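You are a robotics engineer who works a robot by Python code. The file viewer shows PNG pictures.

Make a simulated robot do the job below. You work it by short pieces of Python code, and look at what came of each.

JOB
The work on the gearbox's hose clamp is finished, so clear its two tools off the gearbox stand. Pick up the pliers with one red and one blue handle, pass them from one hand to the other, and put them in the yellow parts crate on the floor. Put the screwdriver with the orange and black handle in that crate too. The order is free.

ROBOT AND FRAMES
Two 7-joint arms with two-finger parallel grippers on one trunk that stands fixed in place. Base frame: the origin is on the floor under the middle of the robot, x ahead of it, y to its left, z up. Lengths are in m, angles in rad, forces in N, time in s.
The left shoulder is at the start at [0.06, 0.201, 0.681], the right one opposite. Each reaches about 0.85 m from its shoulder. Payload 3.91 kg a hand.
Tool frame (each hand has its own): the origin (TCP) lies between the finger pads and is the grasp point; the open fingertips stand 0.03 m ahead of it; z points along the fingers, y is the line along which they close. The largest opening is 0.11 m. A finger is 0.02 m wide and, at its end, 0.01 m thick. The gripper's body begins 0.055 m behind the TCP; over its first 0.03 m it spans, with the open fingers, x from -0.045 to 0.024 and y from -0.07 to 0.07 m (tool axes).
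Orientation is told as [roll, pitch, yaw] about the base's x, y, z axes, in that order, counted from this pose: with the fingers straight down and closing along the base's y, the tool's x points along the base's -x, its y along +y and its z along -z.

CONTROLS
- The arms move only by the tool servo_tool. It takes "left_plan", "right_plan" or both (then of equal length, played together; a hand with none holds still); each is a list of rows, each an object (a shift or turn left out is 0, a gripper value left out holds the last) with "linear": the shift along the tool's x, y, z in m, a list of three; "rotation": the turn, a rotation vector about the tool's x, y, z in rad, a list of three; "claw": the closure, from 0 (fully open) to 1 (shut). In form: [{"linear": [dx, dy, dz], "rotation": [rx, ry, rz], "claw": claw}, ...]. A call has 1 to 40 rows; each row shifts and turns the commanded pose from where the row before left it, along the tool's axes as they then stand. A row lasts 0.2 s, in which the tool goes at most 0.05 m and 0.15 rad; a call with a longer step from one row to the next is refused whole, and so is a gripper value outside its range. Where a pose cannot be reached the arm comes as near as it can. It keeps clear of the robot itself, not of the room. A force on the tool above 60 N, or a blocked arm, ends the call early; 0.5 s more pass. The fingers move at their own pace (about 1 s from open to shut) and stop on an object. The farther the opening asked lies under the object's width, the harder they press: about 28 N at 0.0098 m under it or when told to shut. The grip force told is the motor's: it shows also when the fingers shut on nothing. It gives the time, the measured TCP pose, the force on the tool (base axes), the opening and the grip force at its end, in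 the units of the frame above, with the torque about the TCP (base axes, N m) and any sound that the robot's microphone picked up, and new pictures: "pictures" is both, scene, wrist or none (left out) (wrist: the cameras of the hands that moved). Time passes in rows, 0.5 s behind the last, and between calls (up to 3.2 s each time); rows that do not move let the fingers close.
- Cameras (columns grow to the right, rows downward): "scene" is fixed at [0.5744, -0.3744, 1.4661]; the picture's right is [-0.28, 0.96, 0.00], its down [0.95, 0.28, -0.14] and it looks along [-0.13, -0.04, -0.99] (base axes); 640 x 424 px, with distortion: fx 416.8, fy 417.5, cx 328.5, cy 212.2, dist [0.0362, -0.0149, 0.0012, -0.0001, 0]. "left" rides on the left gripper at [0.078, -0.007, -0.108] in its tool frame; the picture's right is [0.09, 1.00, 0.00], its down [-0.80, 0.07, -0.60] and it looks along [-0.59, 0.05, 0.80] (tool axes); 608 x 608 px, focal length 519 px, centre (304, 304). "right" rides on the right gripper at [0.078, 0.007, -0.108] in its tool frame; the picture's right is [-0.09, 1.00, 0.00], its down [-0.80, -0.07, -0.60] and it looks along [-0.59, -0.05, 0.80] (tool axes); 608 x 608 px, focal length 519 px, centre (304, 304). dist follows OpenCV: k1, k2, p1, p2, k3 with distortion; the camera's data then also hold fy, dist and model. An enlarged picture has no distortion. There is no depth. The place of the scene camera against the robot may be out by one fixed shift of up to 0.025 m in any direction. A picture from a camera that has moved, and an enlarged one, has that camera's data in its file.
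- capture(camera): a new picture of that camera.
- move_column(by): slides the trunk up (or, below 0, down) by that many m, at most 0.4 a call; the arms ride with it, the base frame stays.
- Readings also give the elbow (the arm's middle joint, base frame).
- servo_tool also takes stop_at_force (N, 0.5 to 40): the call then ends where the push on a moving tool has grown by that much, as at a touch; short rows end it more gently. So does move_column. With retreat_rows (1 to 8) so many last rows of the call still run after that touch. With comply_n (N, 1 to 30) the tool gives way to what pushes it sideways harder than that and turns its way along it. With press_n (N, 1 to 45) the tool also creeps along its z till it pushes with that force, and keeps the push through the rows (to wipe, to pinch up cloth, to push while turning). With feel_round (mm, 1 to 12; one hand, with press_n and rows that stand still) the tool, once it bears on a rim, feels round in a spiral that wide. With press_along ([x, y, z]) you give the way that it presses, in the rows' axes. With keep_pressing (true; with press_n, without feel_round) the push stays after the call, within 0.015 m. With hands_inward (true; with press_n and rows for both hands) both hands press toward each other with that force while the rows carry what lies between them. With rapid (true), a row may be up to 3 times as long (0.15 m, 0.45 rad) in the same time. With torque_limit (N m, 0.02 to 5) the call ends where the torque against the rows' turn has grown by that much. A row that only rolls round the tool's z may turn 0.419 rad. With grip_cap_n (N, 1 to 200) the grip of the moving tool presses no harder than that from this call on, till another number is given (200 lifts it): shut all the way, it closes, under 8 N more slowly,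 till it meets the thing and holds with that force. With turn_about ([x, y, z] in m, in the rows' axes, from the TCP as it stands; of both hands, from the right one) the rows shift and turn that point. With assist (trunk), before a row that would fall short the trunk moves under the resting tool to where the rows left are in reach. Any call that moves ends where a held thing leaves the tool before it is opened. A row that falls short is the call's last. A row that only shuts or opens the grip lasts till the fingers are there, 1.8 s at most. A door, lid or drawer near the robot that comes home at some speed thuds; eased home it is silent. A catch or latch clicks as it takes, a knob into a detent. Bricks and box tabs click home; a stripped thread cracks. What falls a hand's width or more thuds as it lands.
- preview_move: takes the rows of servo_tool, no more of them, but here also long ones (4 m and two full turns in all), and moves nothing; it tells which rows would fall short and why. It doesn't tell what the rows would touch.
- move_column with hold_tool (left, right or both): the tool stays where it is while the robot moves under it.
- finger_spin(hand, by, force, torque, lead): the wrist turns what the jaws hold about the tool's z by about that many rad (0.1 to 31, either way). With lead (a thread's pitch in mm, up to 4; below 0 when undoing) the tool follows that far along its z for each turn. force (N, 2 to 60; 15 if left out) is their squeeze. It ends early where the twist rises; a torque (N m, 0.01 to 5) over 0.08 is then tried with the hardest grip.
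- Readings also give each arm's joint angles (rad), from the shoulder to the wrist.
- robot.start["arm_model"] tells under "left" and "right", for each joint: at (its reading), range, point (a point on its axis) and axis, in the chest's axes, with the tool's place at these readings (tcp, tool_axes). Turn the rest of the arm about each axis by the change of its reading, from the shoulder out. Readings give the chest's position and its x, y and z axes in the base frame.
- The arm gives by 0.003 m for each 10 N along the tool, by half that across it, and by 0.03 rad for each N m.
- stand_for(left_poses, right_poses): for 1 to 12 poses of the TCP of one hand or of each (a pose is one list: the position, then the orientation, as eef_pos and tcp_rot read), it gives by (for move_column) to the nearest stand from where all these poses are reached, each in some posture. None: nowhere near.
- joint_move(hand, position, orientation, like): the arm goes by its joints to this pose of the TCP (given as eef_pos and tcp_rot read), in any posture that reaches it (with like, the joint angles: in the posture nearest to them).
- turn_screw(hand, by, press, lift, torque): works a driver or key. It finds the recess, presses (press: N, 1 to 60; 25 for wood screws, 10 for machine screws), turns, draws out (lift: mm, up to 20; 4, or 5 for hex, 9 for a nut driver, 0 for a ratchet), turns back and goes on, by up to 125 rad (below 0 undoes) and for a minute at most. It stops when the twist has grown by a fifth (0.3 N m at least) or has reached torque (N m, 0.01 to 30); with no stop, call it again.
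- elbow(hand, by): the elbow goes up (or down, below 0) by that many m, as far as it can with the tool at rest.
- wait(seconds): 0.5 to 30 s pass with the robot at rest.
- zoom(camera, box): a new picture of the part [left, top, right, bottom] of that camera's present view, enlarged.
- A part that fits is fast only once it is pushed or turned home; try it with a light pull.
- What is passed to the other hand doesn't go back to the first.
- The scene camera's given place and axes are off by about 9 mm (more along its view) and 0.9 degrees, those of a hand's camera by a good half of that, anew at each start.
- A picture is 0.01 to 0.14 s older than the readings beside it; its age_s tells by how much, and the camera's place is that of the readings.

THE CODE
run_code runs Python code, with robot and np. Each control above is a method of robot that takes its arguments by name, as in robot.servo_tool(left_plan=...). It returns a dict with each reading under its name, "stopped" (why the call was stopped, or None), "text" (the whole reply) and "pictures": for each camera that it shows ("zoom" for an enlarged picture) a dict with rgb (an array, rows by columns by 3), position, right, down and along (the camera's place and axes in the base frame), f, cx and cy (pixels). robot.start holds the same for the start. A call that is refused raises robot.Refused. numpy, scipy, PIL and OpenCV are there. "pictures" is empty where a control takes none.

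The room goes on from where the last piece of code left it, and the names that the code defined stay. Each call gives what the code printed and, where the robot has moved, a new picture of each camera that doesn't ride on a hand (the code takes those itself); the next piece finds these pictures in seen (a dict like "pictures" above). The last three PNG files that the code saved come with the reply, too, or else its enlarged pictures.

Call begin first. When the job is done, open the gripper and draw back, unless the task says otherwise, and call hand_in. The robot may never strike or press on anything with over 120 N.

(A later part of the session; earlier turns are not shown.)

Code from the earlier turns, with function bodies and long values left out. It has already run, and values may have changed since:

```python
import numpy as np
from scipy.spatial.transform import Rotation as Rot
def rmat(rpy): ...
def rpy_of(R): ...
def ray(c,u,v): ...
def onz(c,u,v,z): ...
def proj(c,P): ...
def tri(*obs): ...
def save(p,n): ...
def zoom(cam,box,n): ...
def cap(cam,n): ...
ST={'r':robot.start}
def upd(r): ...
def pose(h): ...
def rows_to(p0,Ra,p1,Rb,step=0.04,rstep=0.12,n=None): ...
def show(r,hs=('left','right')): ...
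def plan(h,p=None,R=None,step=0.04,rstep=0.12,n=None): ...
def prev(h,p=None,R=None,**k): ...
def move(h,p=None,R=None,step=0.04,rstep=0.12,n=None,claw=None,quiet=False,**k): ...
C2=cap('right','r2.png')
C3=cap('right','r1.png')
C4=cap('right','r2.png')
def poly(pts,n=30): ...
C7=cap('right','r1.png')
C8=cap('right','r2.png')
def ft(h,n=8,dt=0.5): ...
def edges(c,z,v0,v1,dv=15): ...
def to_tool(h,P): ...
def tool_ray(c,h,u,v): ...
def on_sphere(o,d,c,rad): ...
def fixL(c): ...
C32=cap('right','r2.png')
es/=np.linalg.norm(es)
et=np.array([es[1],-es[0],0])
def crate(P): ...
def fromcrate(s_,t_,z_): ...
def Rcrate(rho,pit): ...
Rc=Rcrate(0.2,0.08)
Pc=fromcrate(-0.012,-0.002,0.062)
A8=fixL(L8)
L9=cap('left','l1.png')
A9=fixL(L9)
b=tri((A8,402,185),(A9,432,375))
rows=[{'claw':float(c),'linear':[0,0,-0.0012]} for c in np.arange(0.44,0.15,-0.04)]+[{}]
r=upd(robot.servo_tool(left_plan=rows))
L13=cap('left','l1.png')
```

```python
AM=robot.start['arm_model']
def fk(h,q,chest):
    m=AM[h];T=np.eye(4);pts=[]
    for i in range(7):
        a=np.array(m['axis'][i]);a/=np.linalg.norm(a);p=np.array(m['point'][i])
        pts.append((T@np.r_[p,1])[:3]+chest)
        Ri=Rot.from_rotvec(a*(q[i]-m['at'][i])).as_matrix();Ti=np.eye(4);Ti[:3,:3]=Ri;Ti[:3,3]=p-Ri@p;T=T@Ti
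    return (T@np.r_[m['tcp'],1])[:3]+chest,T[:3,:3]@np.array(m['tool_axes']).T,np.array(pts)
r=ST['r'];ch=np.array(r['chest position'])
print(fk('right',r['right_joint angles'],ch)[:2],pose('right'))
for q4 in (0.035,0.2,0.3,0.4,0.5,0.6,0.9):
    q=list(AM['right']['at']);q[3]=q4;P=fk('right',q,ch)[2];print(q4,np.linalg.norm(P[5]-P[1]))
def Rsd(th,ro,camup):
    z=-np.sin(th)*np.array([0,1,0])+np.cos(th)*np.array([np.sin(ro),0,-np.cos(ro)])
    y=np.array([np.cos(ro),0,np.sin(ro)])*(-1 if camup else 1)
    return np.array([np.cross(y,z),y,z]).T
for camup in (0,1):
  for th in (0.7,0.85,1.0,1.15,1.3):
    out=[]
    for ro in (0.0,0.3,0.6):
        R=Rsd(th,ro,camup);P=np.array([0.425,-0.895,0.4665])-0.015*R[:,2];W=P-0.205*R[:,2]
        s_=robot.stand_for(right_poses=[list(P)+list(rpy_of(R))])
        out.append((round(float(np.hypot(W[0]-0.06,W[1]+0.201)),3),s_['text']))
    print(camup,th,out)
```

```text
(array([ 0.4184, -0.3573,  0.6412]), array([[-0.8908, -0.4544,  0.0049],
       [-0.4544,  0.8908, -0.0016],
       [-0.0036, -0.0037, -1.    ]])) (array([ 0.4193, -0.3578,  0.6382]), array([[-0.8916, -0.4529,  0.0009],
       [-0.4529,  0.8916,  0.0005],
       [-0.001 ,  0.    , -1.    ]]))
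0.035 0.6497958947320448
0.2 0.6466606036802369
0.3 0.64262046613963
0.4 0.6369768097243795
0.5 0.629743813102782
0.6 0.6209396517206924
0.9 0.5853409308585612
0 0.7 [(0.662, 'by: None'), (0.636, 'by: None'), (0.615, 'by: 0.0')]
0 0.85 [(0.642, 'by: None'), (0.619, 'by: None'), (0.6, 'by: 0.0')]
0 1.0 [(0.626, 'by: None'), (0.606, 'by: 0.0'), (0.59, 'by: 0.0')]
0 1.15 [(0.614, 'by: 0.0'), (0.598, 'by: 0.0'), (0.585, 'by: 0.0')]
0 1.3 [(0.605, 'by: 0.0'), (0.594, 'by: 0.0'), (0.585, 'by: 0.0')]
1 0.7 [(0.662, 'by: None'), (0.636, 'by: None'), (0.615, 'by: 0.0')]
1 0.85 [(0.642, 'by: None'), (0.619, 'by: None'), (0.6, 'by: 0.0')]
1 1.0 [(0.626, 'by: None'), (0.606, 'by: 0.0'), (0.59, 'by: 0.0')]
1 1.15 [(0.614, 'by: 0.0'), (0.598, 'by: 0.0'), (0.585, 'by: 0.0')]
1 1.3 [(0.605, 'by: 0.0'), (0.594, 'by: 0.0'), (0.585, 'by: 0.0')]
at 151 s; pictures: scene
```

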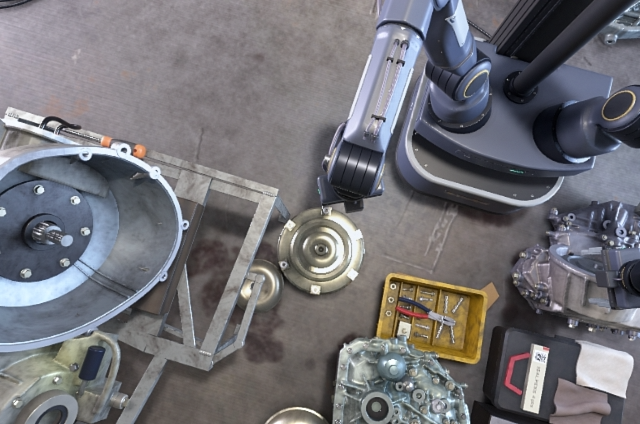

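```python
# size of the gripper body from the earlier picture of the left hand
pl=np.array([0.5229,-0.175,0.5084]);Rl_=rmat([1.468,-1.498,-2.568])
for (u,v,x) in [(427,66,-0.02),(472,64,-0.02),(478,60,-0.024),(533,60,-0.024),(525,290,-0.024),(448,156,-0.045),(530,226,-0.045)]:
    o,d=ray(C32,u,v);o=Rl_.T@(o-pl);d=Rl_.T@d;print(o+d*(x-o[0])/d[0])
Rs=Rsd(1.0,0.3,1);print(Rs,rpy_of(Rs))
A=np.array([0.425,-0.892,0.4665])
prev('right',[0.31,-0.58,0.62],Rs)
move('right',[0.31,-0.58,0.62],Rs,step=0.03,rstep=0.1,claw=0.4)
prev('right',A-0.14*Rs[:,2],Rs)
move('right',A-0.14*Rs[:,2]+[-0.04,0,0],Rs,step=0.025)
C33=cap('right','r1.png')
```

```text
[-0.02   -0.0586 -0.0522]
[-0.02   -0.0578 -0.0718]
[-0.024  -0.0587 -0.0733]
[-0.024  -0.0568 -0.0966]
[-0.024   0.0459 -0.0978]
[-0.045  -0.0202 -0.0559]
[-0.045   0.0113 -0.0908]
[[-0.2487 -0.9553  0.1597]
 [-0.5403 -0.     -0.8415]
 [ 0.8039 -0.2955 -0.5162]] [-0.52    0.9338  1.1395]
every row is in reach
right p [ 0.312  -0.5795  0.6193] rpy [-0.519  0.928  1.141] F [0.0, -0.1, -0.6] T [0.0, -0.02, 0.01] gap 0.0654 grip 0.1 
   q [0.831, -0.103, 0.248, 2.037, -1.621, 0.792, -0.963] elb [0.0389, -0.2941, 0.8873]
stopped None t 153.9 chest [0.0003, -0.0003, 0.564]
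  TXT: right joints allow a turn about the tool's z of: [3.84, -1.92]
every row is in reach
right p [ 0.3619 -0.7757  0.5402] rpy [-0.526  0.934  1.133] F [0.0, -0.5, 0.4] T [0.01, 0.01, 0.0] gap 0.0654 grip 0.0 
   q [1.014, 0.431, 0.14, 1.443, -1.758, 0.531, -1.019] elb [0.1362, -0.4173, 0.8136]
stopped None t 156.7 chest [0.0005, -0.0006, 0.564]
  TXT: right joints allow a turn about the tool's z of: [4.014, -1.92]
at 157 s; pictures: scene, r1.png
```

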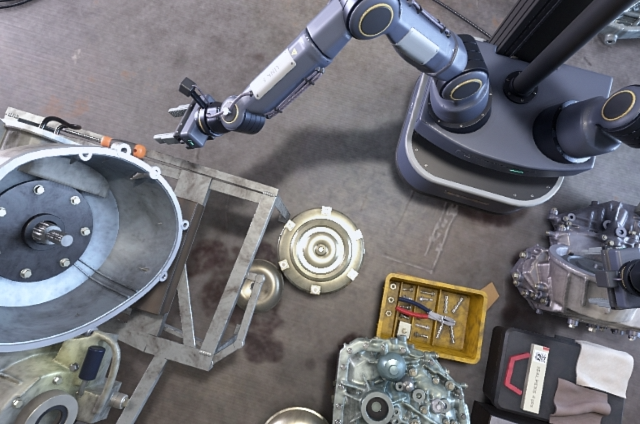

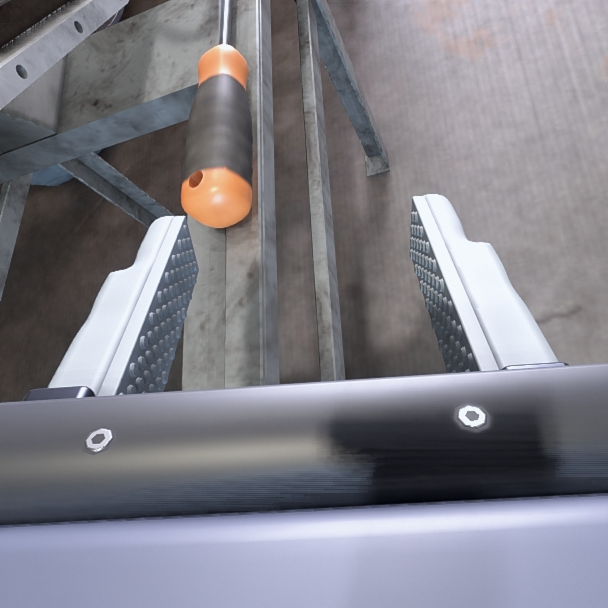

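```python
capc=tri((C33,217,198),(C7,411,340),(C8,334,360),(C2,232,343),(C4,350,90),(C3,321,63));print('cap',capc)
col=tri((C33,223,66),(C2,164,375),(C4,260,119),(C3,262,106));print('collar',col)
print('hole',tri((C33,196,179),(C3,322,77),(C4,351,109),(C2,229,356)))
def depth(c,P): return (P-c['position'])@c['along']
print('dia',71*depth(C33,capc[0])/519,50*depth(C33,col[0])/519,47*depth(C7,capc[0])/519)
print('pan holes',tri((C33,21,71),(C4,346,213)),tri((C33,79,27),(C4,291,202)))
print('rail edge',[onz(C33,u,v,0.45) for u,v in [(258,60),(261,200),(264,380),(226,380),(183,380)]])
for P in ([0.476,-0.845,0.55],):print(proj(C33,P))
fl=[(450,262),(440,238),(420,222),(395,215),(345,203),(290,192),(240,185)]
# flange plane from the holes
hp=np.array([[0.4818,-0.832,0.6139],[0.4852,-0.8502,0.6481],[0.4737,-0.8947,0.5405],[0.4777,-0.8475,0.5626]])
k=np.linalg.lstsq(np.c_[hp[:,1:],np.ones(4)],hp[:,0],rcond=None)[0];print(k)
FL=[]
for u,v in fl:
    o,d=ray(C4,u,v);t_=(k[0]*o[1]+k[1]*o[2]+k[2]-o[0])/(d[0]-k[0]*d[1]-k[1]*d[2]);FL.append(o+t_*d)
FL=np.array(FL);print(FL)
zoom('right',[130,20,330,260],'z1.png');
```

```text
cap (array([ 0.4292, -0.8658,  0.4638]), [0.0041, 0.0007, 0.0014, 0.001, 0.0013, 0.0017])
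collar (array([ 0.4251, -0.9452,  0.4639]), [0.006, 0.0013, 0.0022, 0.0031])
hole (array([ 0.4303, -0.867 ,  0.4793]), [0.0049, 0.0042, 0.0016, 0.0009])
dia 0.03470049213049986 0.02704561371918324 0.03333455848232274
pan holes (array([ 0.4779, -0.8971,  0.5412]), [0.002, 0.002]) (array([ 0.4803, -0.9505,  0.5151]), [0.0015, 0.0015])
rail edge [array([ 0.4155, -0.9648,  0.45  ]), array([ 0.4156, -0.8719,  0.45  ]), array([ 0.4162, -0.7791,  0.45  ]), array([ 0.4354, -0.7816,  0.45  ]), array([ 0.4586, -0.7846,  0.45  ])]
[-12.0119 168.2336]
[0.0284 0.0908 0.4503]
[[ 0.4813 -0.8179  0.5977]
 [ 0.4794 -0.8226  0.5783]
 [ 0.4776 -0.8358  0.5627]
 [ 0.4761 -0.8544  0.5525]
 [ 0.4732 -0.8948  0.5324]
 [ 0.4697 -0.9446  0.5096]
 [ 0.4664 -0.9957  0.4893]]
at 157 s; pictures: z1.png
```

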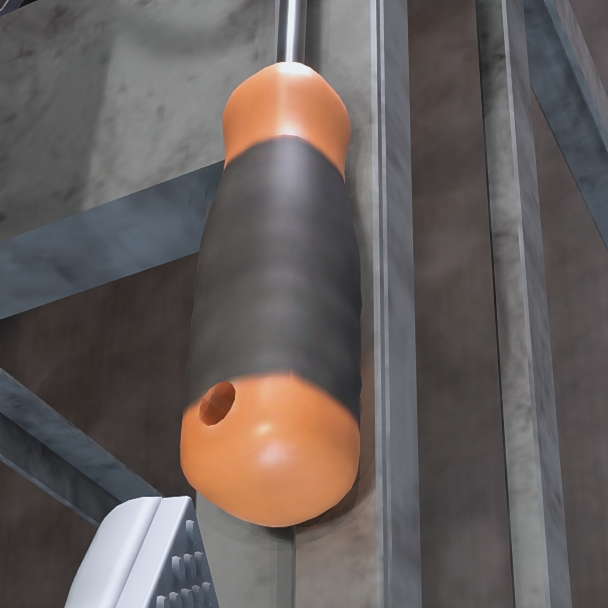

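```python
pr,Rr=pose('right');g=ST['r']['right_finger_gap']
print('tips pred',proj(C33,pr+Rr@[0.01,-g/2-0.001,0.03]),proj(C33,pr+Rr@[0.01,g/2+0.001,0.03]))
print([onz(C33,u,v,0.4665) for u,v in [(217,198),(220,130),(223,66)]],onz(C33,227,10,0.461))
Rs=Rsd(1.0,0.26,1)
A=np.array([0.431,-0.894,0.4665]);Ps=A-0.0225*Rs[:,2]
prev('right',Ps,Rs)
move('right',Ps-0.08*Rs[:,2]+[-0.005,0,0],Rs,step=0.015,claw=0.42,quiet=True)
move('right',Ps-0.055*Rs[:,2],Rs,step=0.006,stop_at_force=3)
C34=cap('right','r1.png')
```

```text
tips pred [184.9558 220.826 ] [415.9077 201.931 ]
[array([ 0.4314, -0.868 ,  0.4665]), array([ 0.4301, -0.9083,  0.4665]), array([ 0.4287, -0.9506,  0.4665])] [ 0.4295 -0.9987  0.461 ]
every row is in reach
right p [ 0.4225 -0.831   0.5063] rpy [-0.454  0.953  1.199] F [0.1, 0.0, -0.4] T [0.01, 0.0, -0.01] gap 0.0638 grip 0.0 
   q [0.974, 0.712, 0.164, 1.033, -1.567, 0.585, -1.325] elb [0.1829, -0.4636, 0.7411]
stopped None t 160.3 chest [0.0006, -0.0007, 0.564]
  TXT: right joints allow a turn about the tool's z of: [4.363, -1.571]
at 160 s; pictures: scene, r1.png
```

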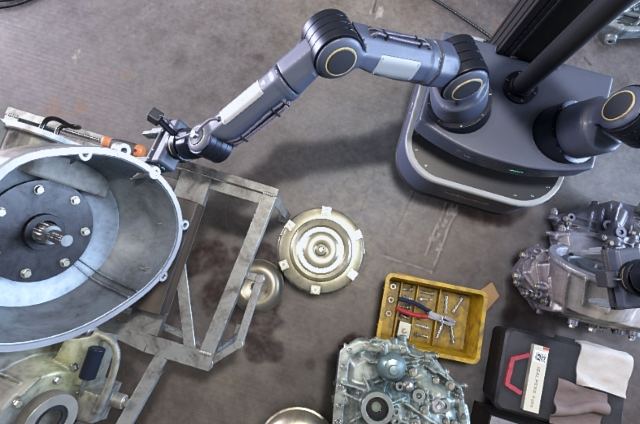

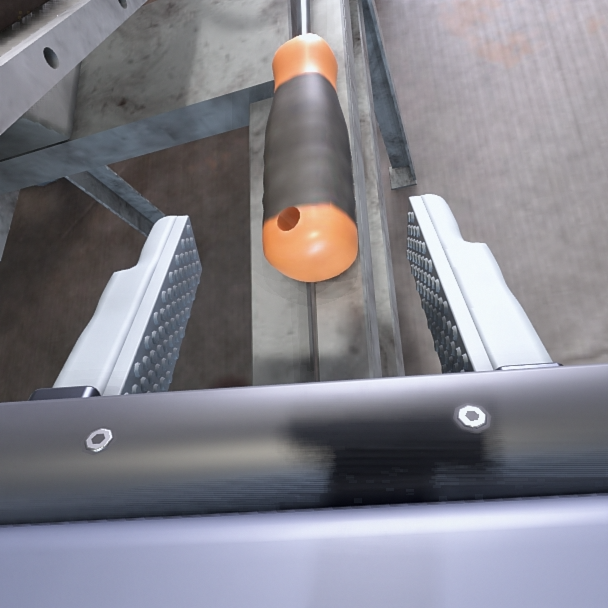

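```python
print(tri((C33,196,179),(C34,289,218)),tri((C33,217,198),(C34,310,243)),tri((C33,223,66),(C34,305,62)))
for u,v in [(310,243),(307,150),(305,62)]:
    P=onz(C34,u,v,0.4665);print(P,to_tool('right',P))
print('hole',tri((C33,21,71),(C34,51,57)))
move('right',Ps-0.02*Rs[:,2]+[-0.001,0,0],Rs,step=0.004,stop_at_force=3)
C35=cap('right','r1.png')
for u,v in [(310,243),(307,150),(305,62)]: pass
```

```text
(array([ 0.4336, -0.8689,  0.4822]), [0.0008, 0.0008]) (array([ 0.431 , -0.8662,  0.4677]), [0.001, 0.001]) (array([ 0.4313, -0.9551,  0.4619]), [0.0006, 0.0006])
[ 0.4319 -0.8659  0.4665] [-0.0156  0.0013  0.0514]
[ 0.4311 -0.9057  0.4665] [0.0061 0.0023 0.0849]
[ 0.43   -0.9493  0.4665] [0.0298 0.0037 0.1213]
hole (array([ 0.4897, -0.9091,  0.5346]), [0.0007, 0.0007])
right p [ 0.4234 -0.8565  0.4891] rpy [-0.462  0.948  1.184] F [-0.4, -0.5, -0.7] T [0.0, 0.02, 0.0] gap 0.0638 grip 0.1 
   q [1.019, 0.81, 0.222, 0.887, -1.534, 0.583, -1.419] elb [0.1862, -0.479, 0.7102]
stopped None t 162.7 chest [0.0006, -0.0008, 0.5639]
  TXT: right joints allow a turn about the tool's z of: [4.363, -1.571]
at 163 s; pictures: scene, r1.png
```

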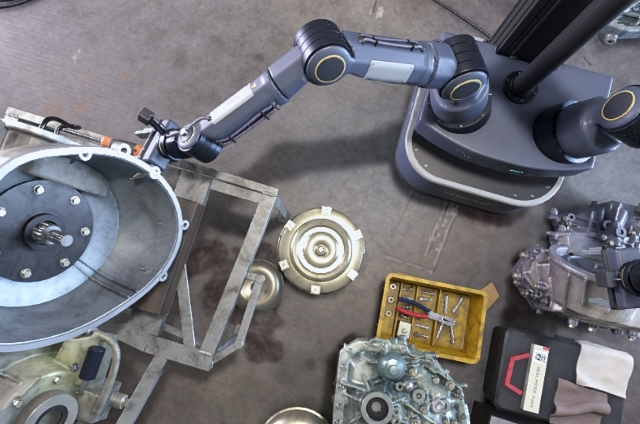

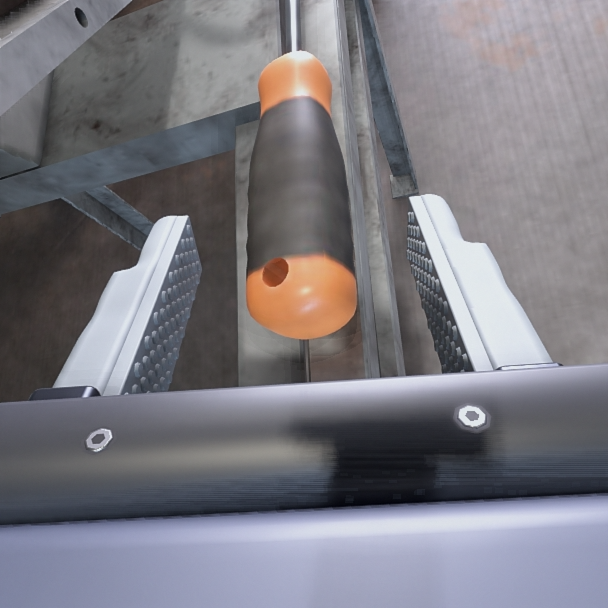

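```python
move('right',Ps+[-0.0005,0,0],Rs,step=0.003,stop_at_force=3)
C36=cap('right','r1.png')
pr,Rr=pose('right')
print('axis pt in tool',to_tool('right',A),'low corners',[pr+Rr@[-0.01,y,0.03] for y in (0.032,0.0165)])
```

```text
right p [ 0.4257 -0.8742  0.48  ] rpy [-0.462  0.948  1.184] F [0.1, -0.7, 0.2] T [-0.01, -0.02, 0.0] gap 0.0638 grip 0.1 
   q [1.031, 0.887, 0.244, 0.763, -1.484, 0.578, -1.515] elb [0.1925, -0.4869, 0.6873]
stopped None t 164.6 chest [0.0006, -0.0008, 0.5639]
  TXT: right joints allow a turn about the tool's z of: [4.538, -1.396]
axis pt in tool [-0.0014 -0.0017  0.0244] low corners [array([ 0.4012, -0.894 ,  0.4479]), array([ 0.4161, -0.894 ,  0.4519])]
at 165 s; pictures: scene, r1.png
```

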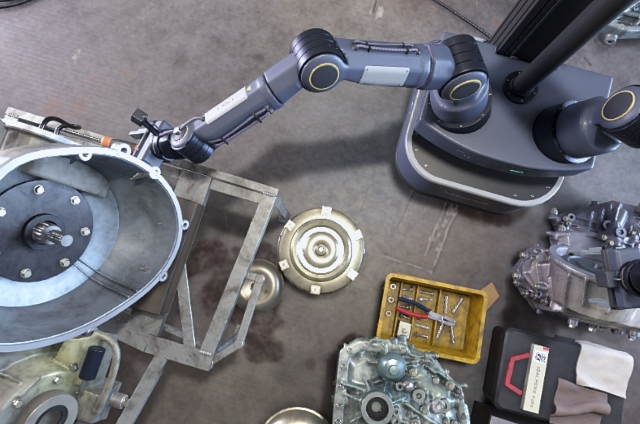

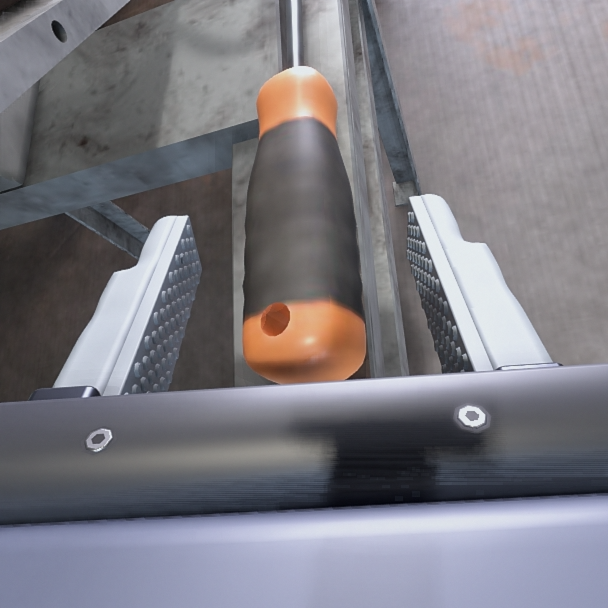

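```python
rows=[{'linear':[0,-0.0007,0.0022]},{}]+[{'claw':float(c)} for c in np.arange(0.48,0.80,0.04)]+[{'claw':1.0},{},{}]
r=upd(robot.servo_tool(right_plan=rows));show(r,('right',))
C37=cap('right','r1.png')
```

```text
right p [ 0.4248 -0.8765  0.4771] rpy [-0.441  0.943  1.199] F [-5.0, 1.9, -0.4] T [-0.03, 0.13, -0.08] gap 0.0336 grip 27.3 
   q [1.035, 0.897, 0.253, 0.744, -1.464, 0.586, -1.55] elb [0.1938, -0.4906, 0.6833]
stopped None t 168.7 chest [0.0005, -0.0008, 0.5639]
  TXT: right joints allow a turn about the tool's z of: [4.538, -1.396]
at 169 s; pictures: scene, r1.png
```

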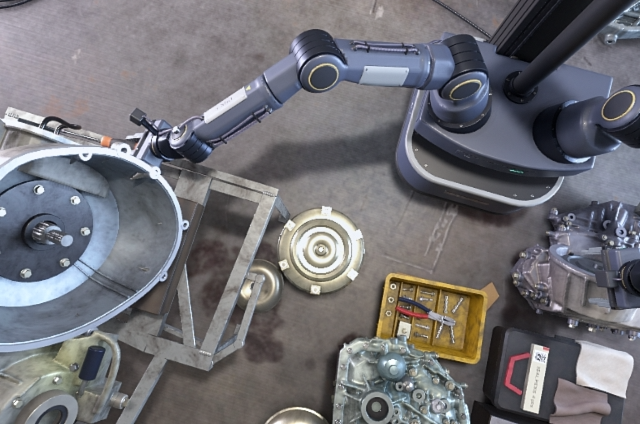

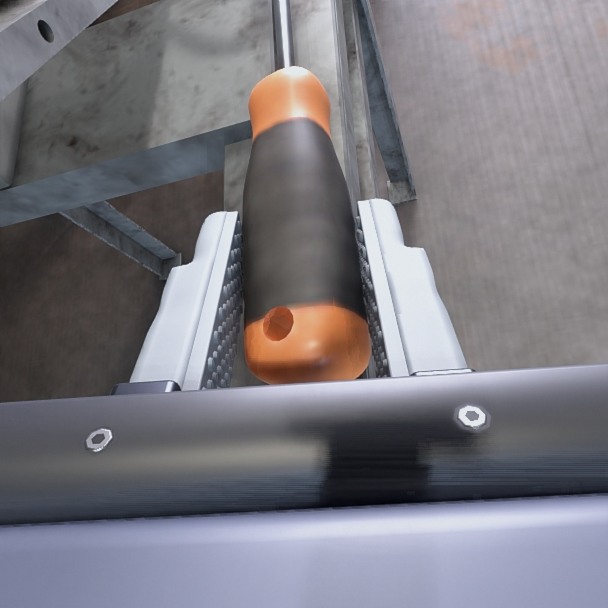

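```python
pr,Rr=pose('right')
move('right',pr+[-0.001,0.003,0.015],Rr,step=0.003,stop_at_force=10)
C38=cap('right','r1.png')
ft('right',6)
C39=cap('right','r2.png')
```

```text
right p [ 0.4278 -0.8727  0.4912] rpy [-0.455  0.946  1.194] F [0.2, 0.6, -0.9] T [0.08, 0.0, 0.02] gap 0.0337 grip 26.8 
   q [1.03, 0.866, 0.255, 0.766, -1.456, 0.588, -1.557] elb [0.1901, -0.4825, 0.693]
stopped None t 171.0 chest [0.0006, -0.0008, 0.5639]
  TXT: right joints allow a turn about the tool's z of: [5.585, -1.396]
right F [-0.15   -0.0167 -0.8   ] [0.6292 0.2478 0.5508] T [ 0.0517 -0.0017 -0.0067] [0.0107 0.0134 0.018 ]
at 174 s; pictures: scene, r1.png, r2.png
```

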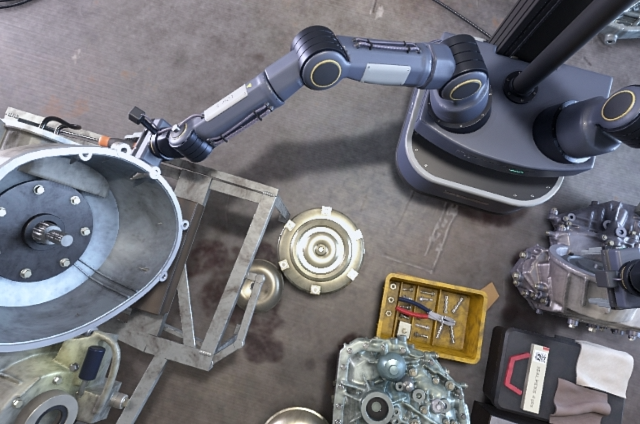

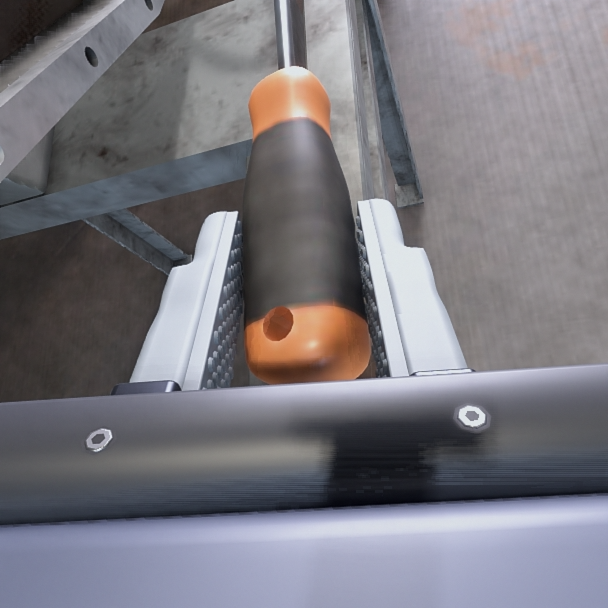

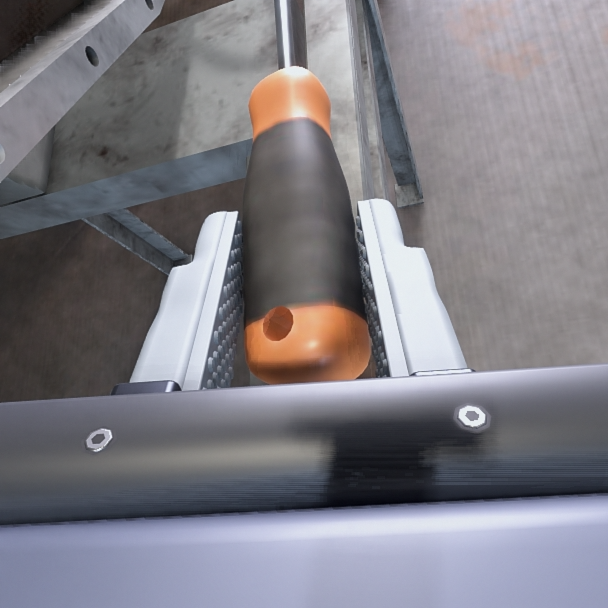

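```python
pr,Rr=pose('right')
a_r=Rr.T@np.array([-0.015,-1,-0.02]);a_r/=np.linalg.norm(a_r)
E_r=np.array([0,0,0.0225])-0.044*a_r   # handle's end in the right tool frame
print(a_r,E_r)
move('right',[0.385,-0.82,0.505],Rr,step=0.008,stop_at_force=6,quiet=True)
move('right',[0.32,-0.60,0.60],Rsd(1.0,0.0,1),step=0.02,rstep=0.04)
C40=cap('right','r1.png')
```

```text
[0.5307 0.0206 0.8473] [-0.0234 -0.0009 -0.0148]
right p [ 0.3205 -0.6012  0.5998] rpy [0.007 1.003 1.575] F [-1.0, 0.8, -1.0] T [0.07, -0.02, -0.05] gap 0.0334 grip 27.1 
   q [0.766, 0.058, 0.22, 1.913, -1.58, 0.993, -1.236] elb [0.0752, -0.3271, 0.8708]
stopped None t 180.4 chest [0.0018, 0.0005, 0.5623]
  TXT: right joints allow a turn about the tool's z of: [4.189, -1.745]
at 180 s; pictures: scene, r1.png
```

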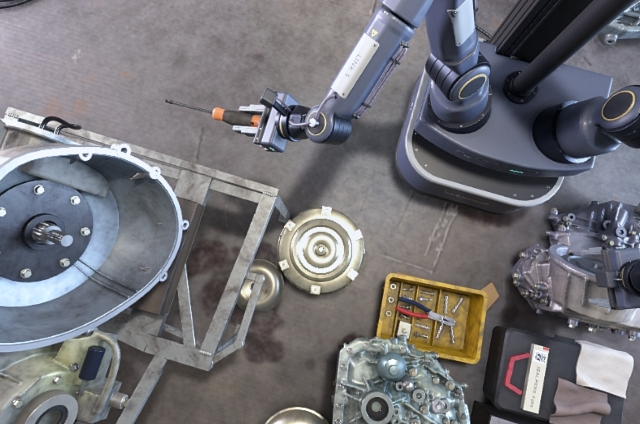

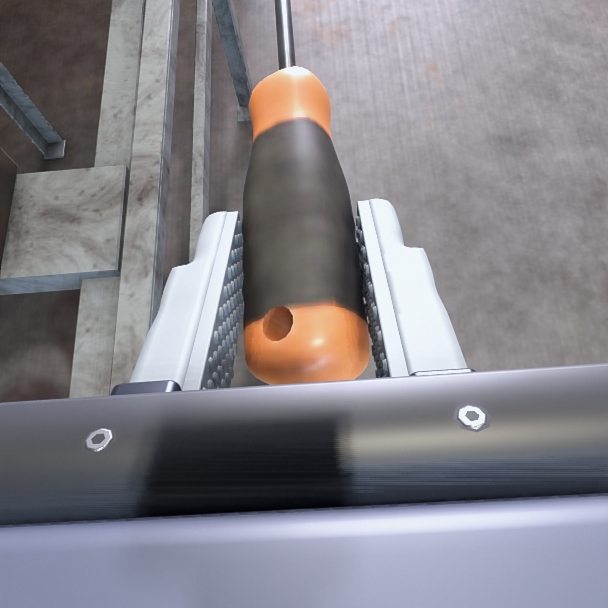

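```python
az=-1.35
Rl=rmat([0,-np.pi/2,az]);Rh=rmat([0,-0.56,az+np.pi])
print(Rh@a_r)
G=np.array([0.50,-0.16,0.50])  # point on the axis 0.071 from the handle's end
Ph=G-Rh@(E_r+0.071*a_r);print(Ph)
move('left',G-0.15*Rl[:,2],Rl,claw=0.45)
prev('right',[0.36,-0.40,0.63],rmat([0,0.0,1.7]))
move('right',[0.36,-0.40,0.63],rmat([0,0.0,1.7]),step=0.02,rstep=0.06,quiet=True)
prev('right',Ph,Rh)
move('right',Ph,Rh,step=0.02,rstep=0.06)
L14=cap('left','l1.png');C41=cap('right','r1.png')
```

```text
[-0.0201 -0.0041 -0.9998]
[ 0.5032 -0.1716  0.5461]
left p [ 0.4679 -0.011   0.5008] rpy [ 1.358 -1.568 -2.703] F [0.3, -0.1, 0.1] T [-0.01, 0.0, -0.01] gap 0.061 grip 0.2 
   q [0.775, 1.203, 1.014, 1.948, 0.895, 0.408, -2.517] elb [0.288, 0.4508, 0.6036]
stopped None t 183.5 chest [-0.0005, 0.0013, 0.563]
  TXT: left joints allow a turn about the tool's z of: [2.269, -5.76]
every row is in reach
every row is in reach
right p [ 0.5021 -0.1694  0.5445] rpy [-0.003 -0.556  1.795] F [0.1, 0.2, -1.1] T [0.01, -0.03, 0.0] gap 0.0334 grip 26.8 
   q [0.374, 0.593, 0.529, 1.405, -0.087, 1.309, -1.656] elb [0.2343, -0.3628, 0.8024]
stopped None t 191.5 chest [-0.0002, 0.0015, 0.5627]
  TXT: right joints allow a turn about the tool's z of: [5.061, -1.92]
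at 192 s; pictures: scene, l1.png, r1.png
```

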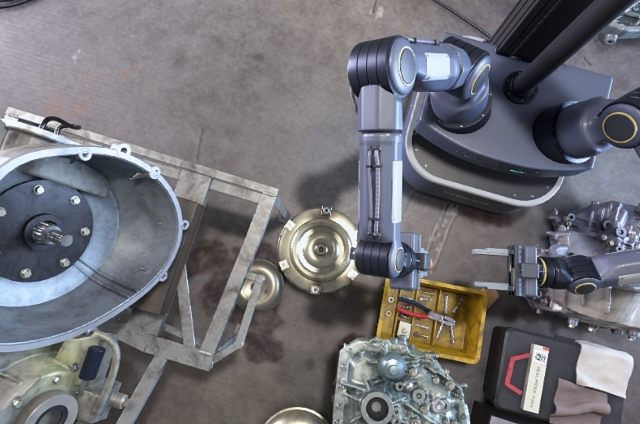

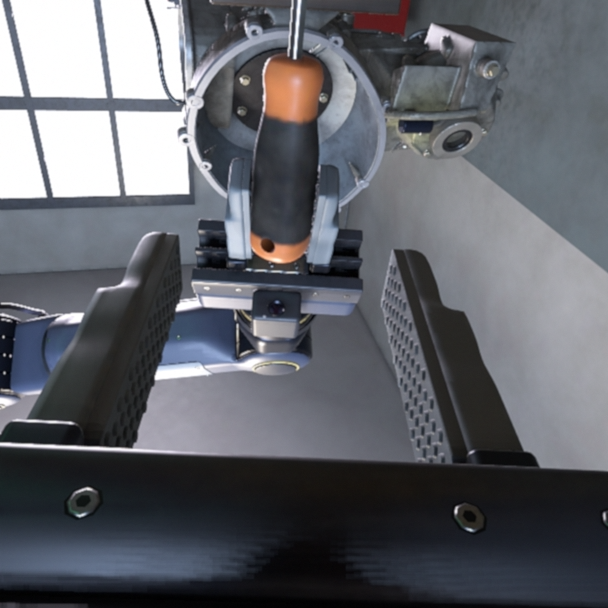

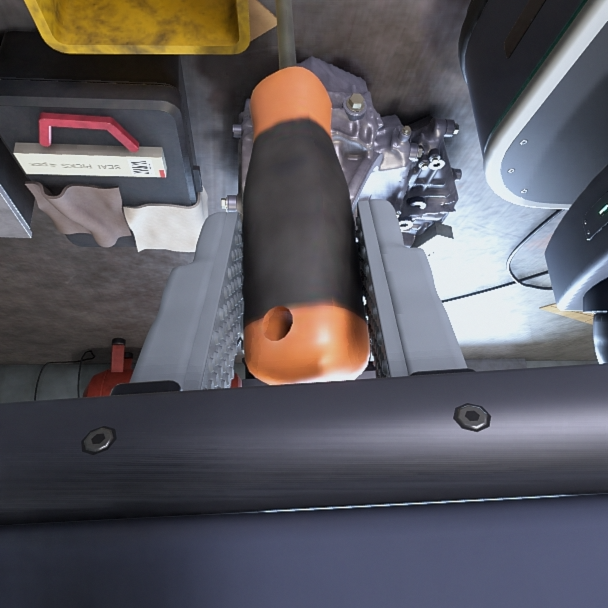

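```python
A13=fixL(L13)
print('blue outer',[crate(onz(A13,u,v,0.045))[:2] for u,v in [(246,243),(247,200),(257,160),(270,130),(280,110),(288,90),(297,45),(298,10)]])
print('red outer',[crate(onz(A13,u,v,0.045))[:2] for u,v in [(298,248),(312,205),(319,160),(320,115),(325,60),(342,10)]])
print('div',[crate(onz(A13,u,v,0.038))[:2] for u,v in [(168,60),(432,66),(177,168),(410,165),(185,232)]])
print('block',[crate(onz(A13,u,v,0.052))[:2] for u,v in [(348,184),(400,183),(409,205),(338,226)]])
print('rim in',[crate(onz(A13,u,v,0.108))[:2] for u,v in [(137,10),(160,200),(176,335),(300,341),(525,10),(450,250)]])
pr,Rr=pose('right');A14=fixL(L14)
Gp=pr+Rr@(E_r+0.071*a_r);gz=to_tool('left',Gp);print('G',gz)
for nm,u,v,z in [('end',279,262,gz[2]),('mid',285,180,gz[2]),('waist',290,118,gz[2]),('front',295,58,gz[2]),('shaft',298,3,gz[2]),('ftL',237,159,gz[2]+0.003),('ftR',331,166,gz[2]+0.003)]:
    o,d=tool_ray(A14,'left',u,v);print(nm,o+d*(z-o[2])/d[2])
print([to_tool('left',pr+Rr@[x,y,0.03]) for x in (-0.01,0.01) for y in (-0.02,0.02)])
```

```text
blue outer [array([-0.0965, -0.0387]), array([-0.0571, -0.0385]), array([-0.0246, -0.0319]), array([-0.0022, -0.0234]), array([ 0.0118, -0.0172]), array([ 0.0253, -0.0126]), array([ 0.0532, -0.0088]), array([ 0.0729, -0.0098])]
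red outer [array([-0.1035,  0.0049]), array([-0.0627,  0.0127]), array([-0.0248,  0.0142]), array([0.0088, 0.0112]), array([0.0449, 0.0105]), array([0.0742, 0.0178])]
div [array([ 0.0396, -0.089 ]), array([0.0414, 0.0893]), array([-0.0338, -0.0886]), array([-0.0328,  0.0906]), array([-0.0886, -0.0862])]
block [array([-0.041 ,  0.0371]), array([-0.0408,  0.079 ]), array([-0.0606,  0.0912]), array([-0.0784,  0.0343])]
rim in [array([ 0.0822, -0.0999]), array([-0.0192, -0.0985]), array([-0.1329, -0.0971]), array([-0.1495, -0.0016]), array([0.0919, 0.1014]), array([-0.0658,  0.1043])]
G [ 0.0025 -0.003   0.1505]
end [-0.0686 -0.0053  0.1505]
mid [-0.0191 -0.0052  0.1505]
waist [ 0.0123 -0.0049  0.1505]
front [ 0.0388 -0.0046  0.1505]
shaft [ 0.0602 -0.005   0.1505]
ftL [-0.0114 -0.0302  0.1535]
ftR [-0.0107  0.0176  0.1535]
[array([-0.0234,  0.0176,  0.138 ]), array([-0.0234, -0.0224,  0.1378]), array([-0.0129,  0.0175,  0.155 ]), array([-0.0129, -0.0225,  0.1548])]
at 192 s; pictures: none, as the robot has not moved
```

```python
pl,Rl0=pose('left')
Gl=pl+Rl0@np.array([0.0042,-0.0042,gz[2]-0.016])
move('left',Gl-0.05*Rl0[:,2],Rl0,step=0.02,quiet=True)
L15=cap('left','l1.png')
move('left',Gl,Rl0,step=0.005,stop_at_force=3)
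L16=cap('left','l2.png');C42=cap('right','r1.png')
print([to_tool('left',pr+Rr@[x,y,0.03]) for x in (-0.01,0.01) for y in (-0.02,0.02)],to_tool('left',Gp))
```

```text
left p [ 0.494  -0.1411  0.4983] rpy [ 0.597 -1.566 -1.942] F [0.3, 0.1, -0.4] T [0.0, 0.0, 0.03] gap 0.061 grip 0.1 
   q [0.482, 1.504, 1.141, 1.751, 0.897, 0.115, -2.592] elb [0.3592, 0.3555, 0.5317]
stopped None t 195.6 chest [-0.0, 0.0013, 0.5627]
  TXT: left joints allow a turn about the tool's z of: [2.443, -5.934]
[array([-0.026 ,  0.0218,  0.005 ]), array([-0.026 , -0.0182,  0.0049]), array([-0.0155,  0.0217,  0.0221]), array([-0.0155, -0.0183,  0.0219])] [-0.0002  0.0012  0.0176]
at 196 s; pictures: scene, l1.png, l2.png, r1.png
```

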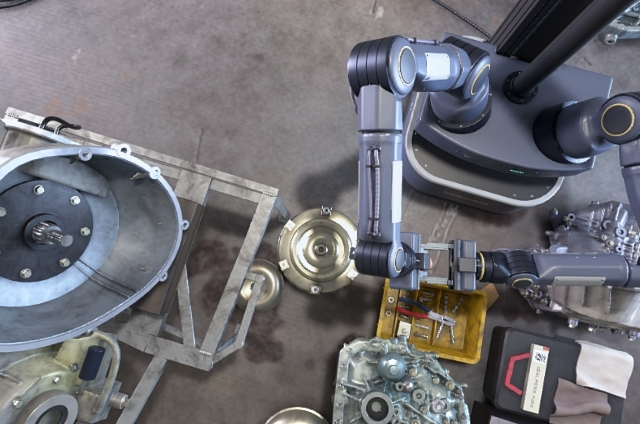

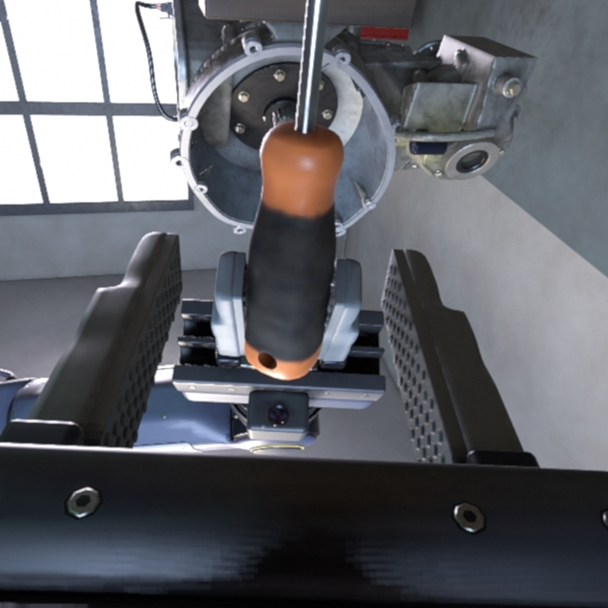

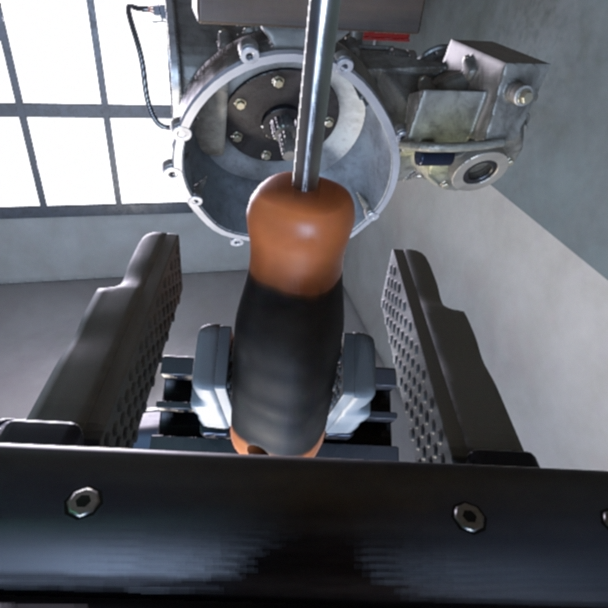

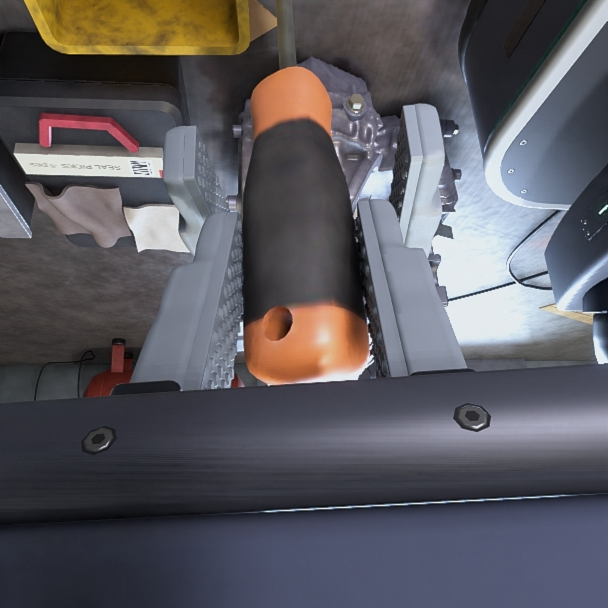

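```python
rows=[{'linear':[0,0.0025,0.001]},{}]+[{'claw':float(c)} for c in np.arange(0.5,0.80,0.05)]+[{'claw':1.0},{},{}]
r=upd(robot.servo_tool(left_plan=rows));show(r)
L17=cap('left','l1.png');C43=cap('right','r1.png')
```

```text
left p [ 0.4969 -0.1432  0.4973] rpy [ 2.175 -1.567  2.761] F [-1.6, 0.6, -0.3] T [0.0, 0.0, -0.01] gap 0.0312 grip 27.0 
   q [0.475, 1.503, 1.138, 1.737, 0.894, 0.126, -2.583] elb [0.3587, 0.3543, 0.5326]
right p [ 0.5006 -0.1709  0.5457] rpy [-0.003 -0.556  1.795] F [1.5, -0.6, -0.8] T [-0.04, -0.06, -0.02] gap 0.0334 grip 26.6 
   q [0.374, 0.593, 0.529, 1.405, -0.087, 1.309, -1.658] elb [0.2343, -0.3628, 0.8024]
stopped None t 199.6 chest [-0.0, 0.0013, 0.5627]
  TXT: left joints allow a turn about the tool's z of: [2.443, -5.934]
at 200 s; pictures: scene, l1.png, r1.png
```

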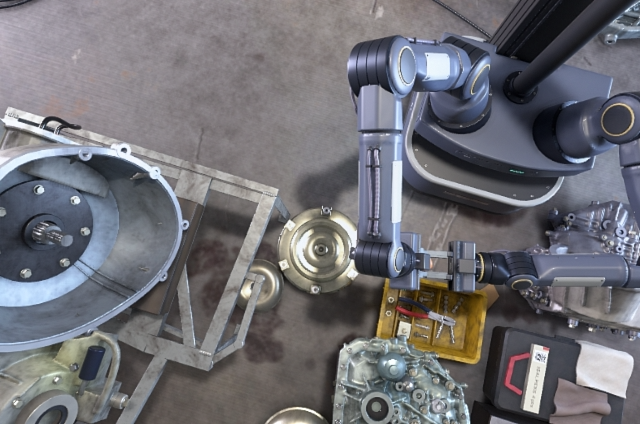

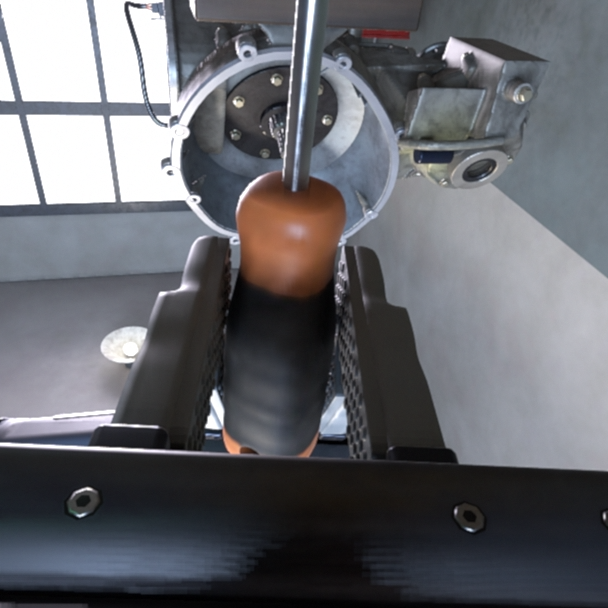

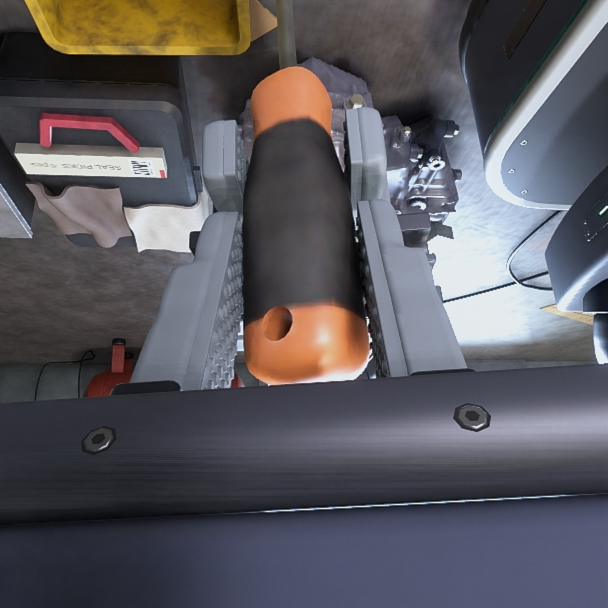

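```python
r=upd(robot.servo_tool(right_plan=[{'claw':0.74},{'claw':0.68},{'claw':0.62},{'claw':0.52},{},{}]));show(r)
pr,Rr=pose('right')
move('right',pr-0.06*Rr[:,2]+[0,0,0.01],Rr,step=0.01,stop_at_force=4,quiet=True)
C44=cap('right','r1.png')
move('right',[0.38,-0.40,0.66],rmat([0,0,1.0]),step=0.03)
L18=cap('left','l1.png')
```

```text
left p [ 0.4966 -0.1428  0.4971] rpy [ 1.892 -1.57   3.046] F [-0.2, 0.5, -0.4] T [-0.02, 0.04, -0.04] gap 0.0312 grip 26.5 
   q [0.476, 1.503, 1.138, 1.74, 0.894, 0.124, -2.585] elb [0.3587, 0.3543, 0.5326]
right p [ 0.5005 -0.171   0.5455] rpy [ 0.006 -0.556  1.794] F [-1.0, -0.1, 0.0] T [0.01, -0.03, -0.01] gap 0.0534 grip 0.0 
   q [0.374, 0.597, 0.527, 1.401, -0.087, 1.316, -1.656] elb [0.2369, -0.3629, 0.7977]
stopped None t 201.6 chest [-0.0, 0.0013, 0.5627]
  TXT: right joints allow a turn about the tool's z of: [5.061, -1.92]
right p [ 0.3788 -0.4008  0.66  ] rpy [-0.004 -0.004  0.996] F [-0.5, 0.6, 1.4] T [-0.01, 0.0, -0.01] gap 0.0534 grip 0.0 
   q [0.531, 0.045, 0.286, 1.478, -0.349, 1.525, -1.241] elb [0.073, -0.326, 0.8772]
stopped None t 207.0 chest [-0.0003, 0.0012, 0.5626]
  TXT: right joints allow a turn about the tool's z of: [4.189, -1.745]
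at 207 s; pictures: scene, r1.png, l1.png
```

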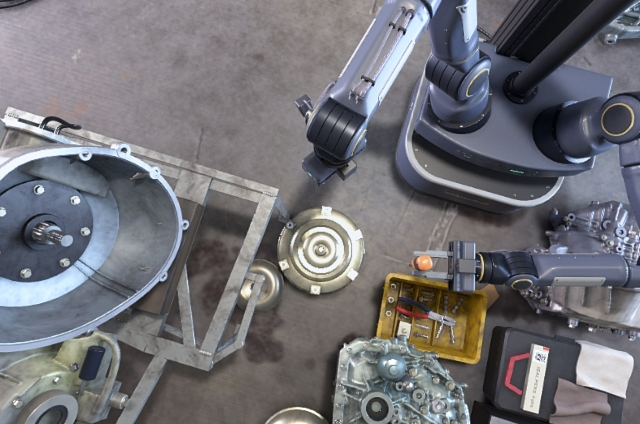

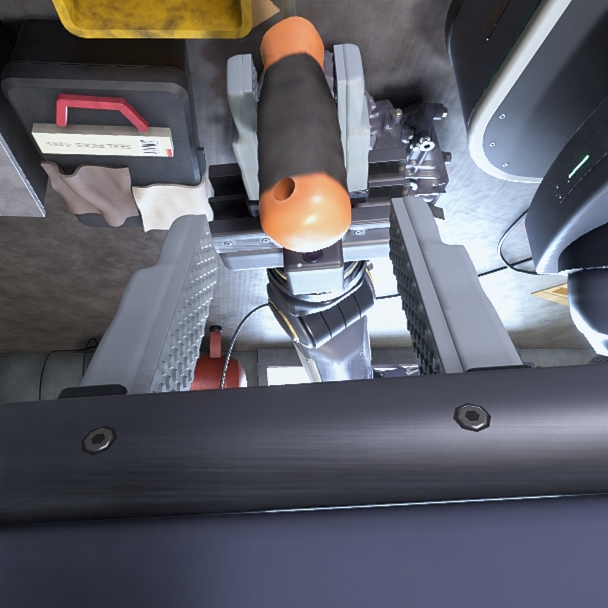

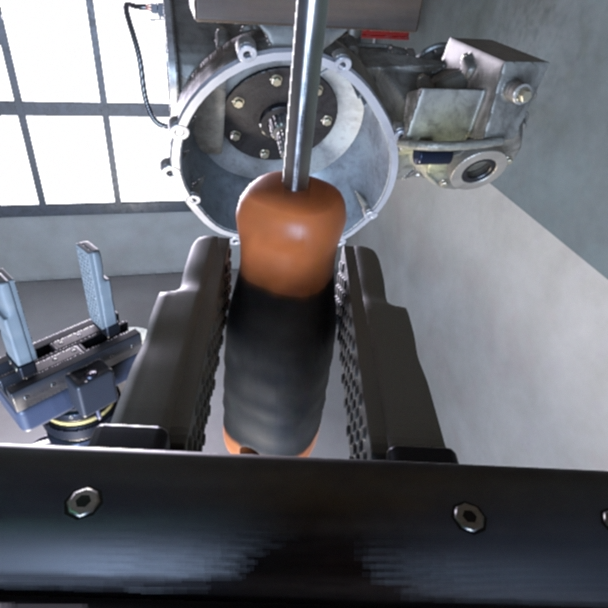

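```python
Rd=np.array([-es,-et,[0,0,-1.]]).T@Rot.from_rotvec([0.07,0,0]).as_matrix()@Rot.from_rotvec([0,-0.08,0]).as_matrix();print(Rd,rpy_of(Rd))
prev('left',[0.52,-0.02,0.46],rmat([0,0,-0.9]))
move('left',[0.52,-0.02,0.46],rmat([0,0,-0.9]),step=0.02,rstep=0.07)
prev('left',[0.53,0.0,0.42],Rd)
move('left',[0.53,0.0,0.42],Rd,step=0.02,rstep=0.1)
L19=cap('left','l1.png')
```

```text
[[ 0.0975 -0.9933  0.0621]
 [-0.992  -0.092   0.086 ]
 [-0.0797 -0.0699 -0.9944]] [-0.0702 -0.0798  1.6688]
every row is in reach
left p [ 0.5193 -0.0198  0.4609] rpy [ 0.005 -0.004 -0.9  ] F [-0.2, -0.3, -0.4] T [0.02, -0.04, -0.01] gap 0.0312 grip 26.8 
   q [-0.876, 1.031, -0.712, 1.295, 0.305, 1.115, -0.644] elb [0.2452, 0.0521, 0.8036]
stopped None t 212.3 chest [-0.0004, 0.0008, 0.5627]
  TXT: left joints allow a turn about the tool's z of: [2.967, -4.014]
every row is in reach
left p [0.5315 0.0007 0.4216] rpy [-0.069 -0.079  1.667] F [0.5, 0.1, 0.1] T [-0.01, -0.01, 0.01] gap 0.0312 grip 26.9 
   q [-1.052, 1.363, -1.227, 1.333, 0.831, 1.175, 1.6] elb [0.2238, -0.0444, 0.7252]
stopped None t 218.5 chest [0.0011, -0.0015, 0.5636]
  TXT: left joints allow a turn about the tool's z of: [5.585, -1.571]
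at 219 s; pictures: scene, l1.png
```

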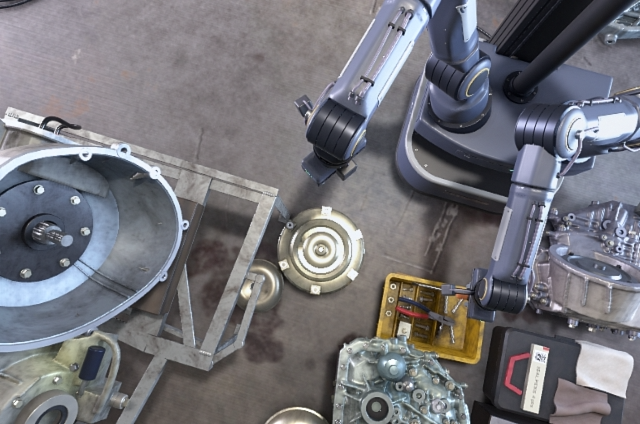

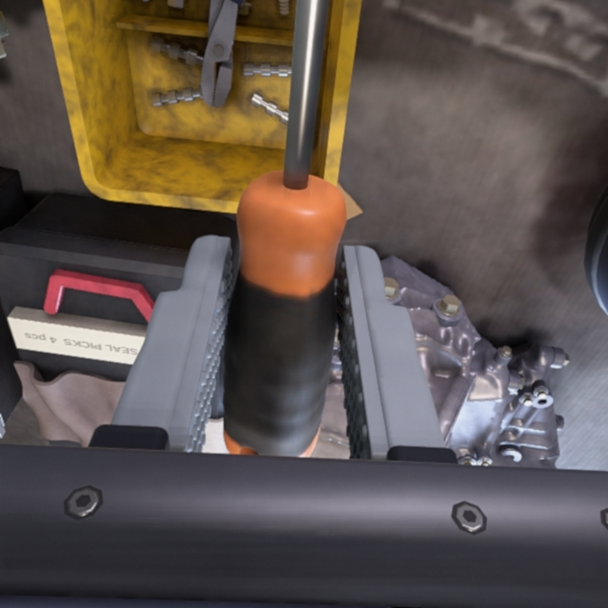

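```python
r=upd(robot.elbow(hand='left',by=0.07));show(r,('left',))
Pd=fromcrate(0.011,-0.054,0.069);print(Pd)
prev('left',Pd,Rd)
move('left',Pd+[-0.003,0,0.12],Rd,step=0.02)
L20=cap('left','l1.png')
zoom('scene',[360,255,510,375],'z1.png');
```

```text
left p [0.5311 0.0009 0.4212] rpy [-0.069 -0.079  1.667] F [0.7, -0.5, -0.5] T [-0.02, 0.01, 0.0] gap 0.0312 grip 26.9 
   q [-0.827, 1.072, -0.651, 1.337, 0.171, 0.981, 1.99] elb [0.2625, 0.0524, 0.7907]
stopped None t 219.8 chest [0.0011, -0.0013, 0.5638]
[0.5611 0.0088 0.069 ]
every row is in reach
left p [0.5578 0.0081 0.1886] rpy [-0.066 -0.081  1.669] F [-0.3, -0.7, 0.5] T [0.02, -0.02, -0.01] gap 0.0312 grip 27.0 
   q [-0.576, 1.566, -0.56, 1.093, 0.246, 0.679, 1.97] elb [0.3442, 0.0307, 0.6299]
stopped None t 222.6 chest [0.0012, -0.0014, 0.5639]
  TXT: left joints allow a turn about the tool's z of: [5.585, -1.396]
at 223 s; pictures: scene, l1.png, z1.png
```

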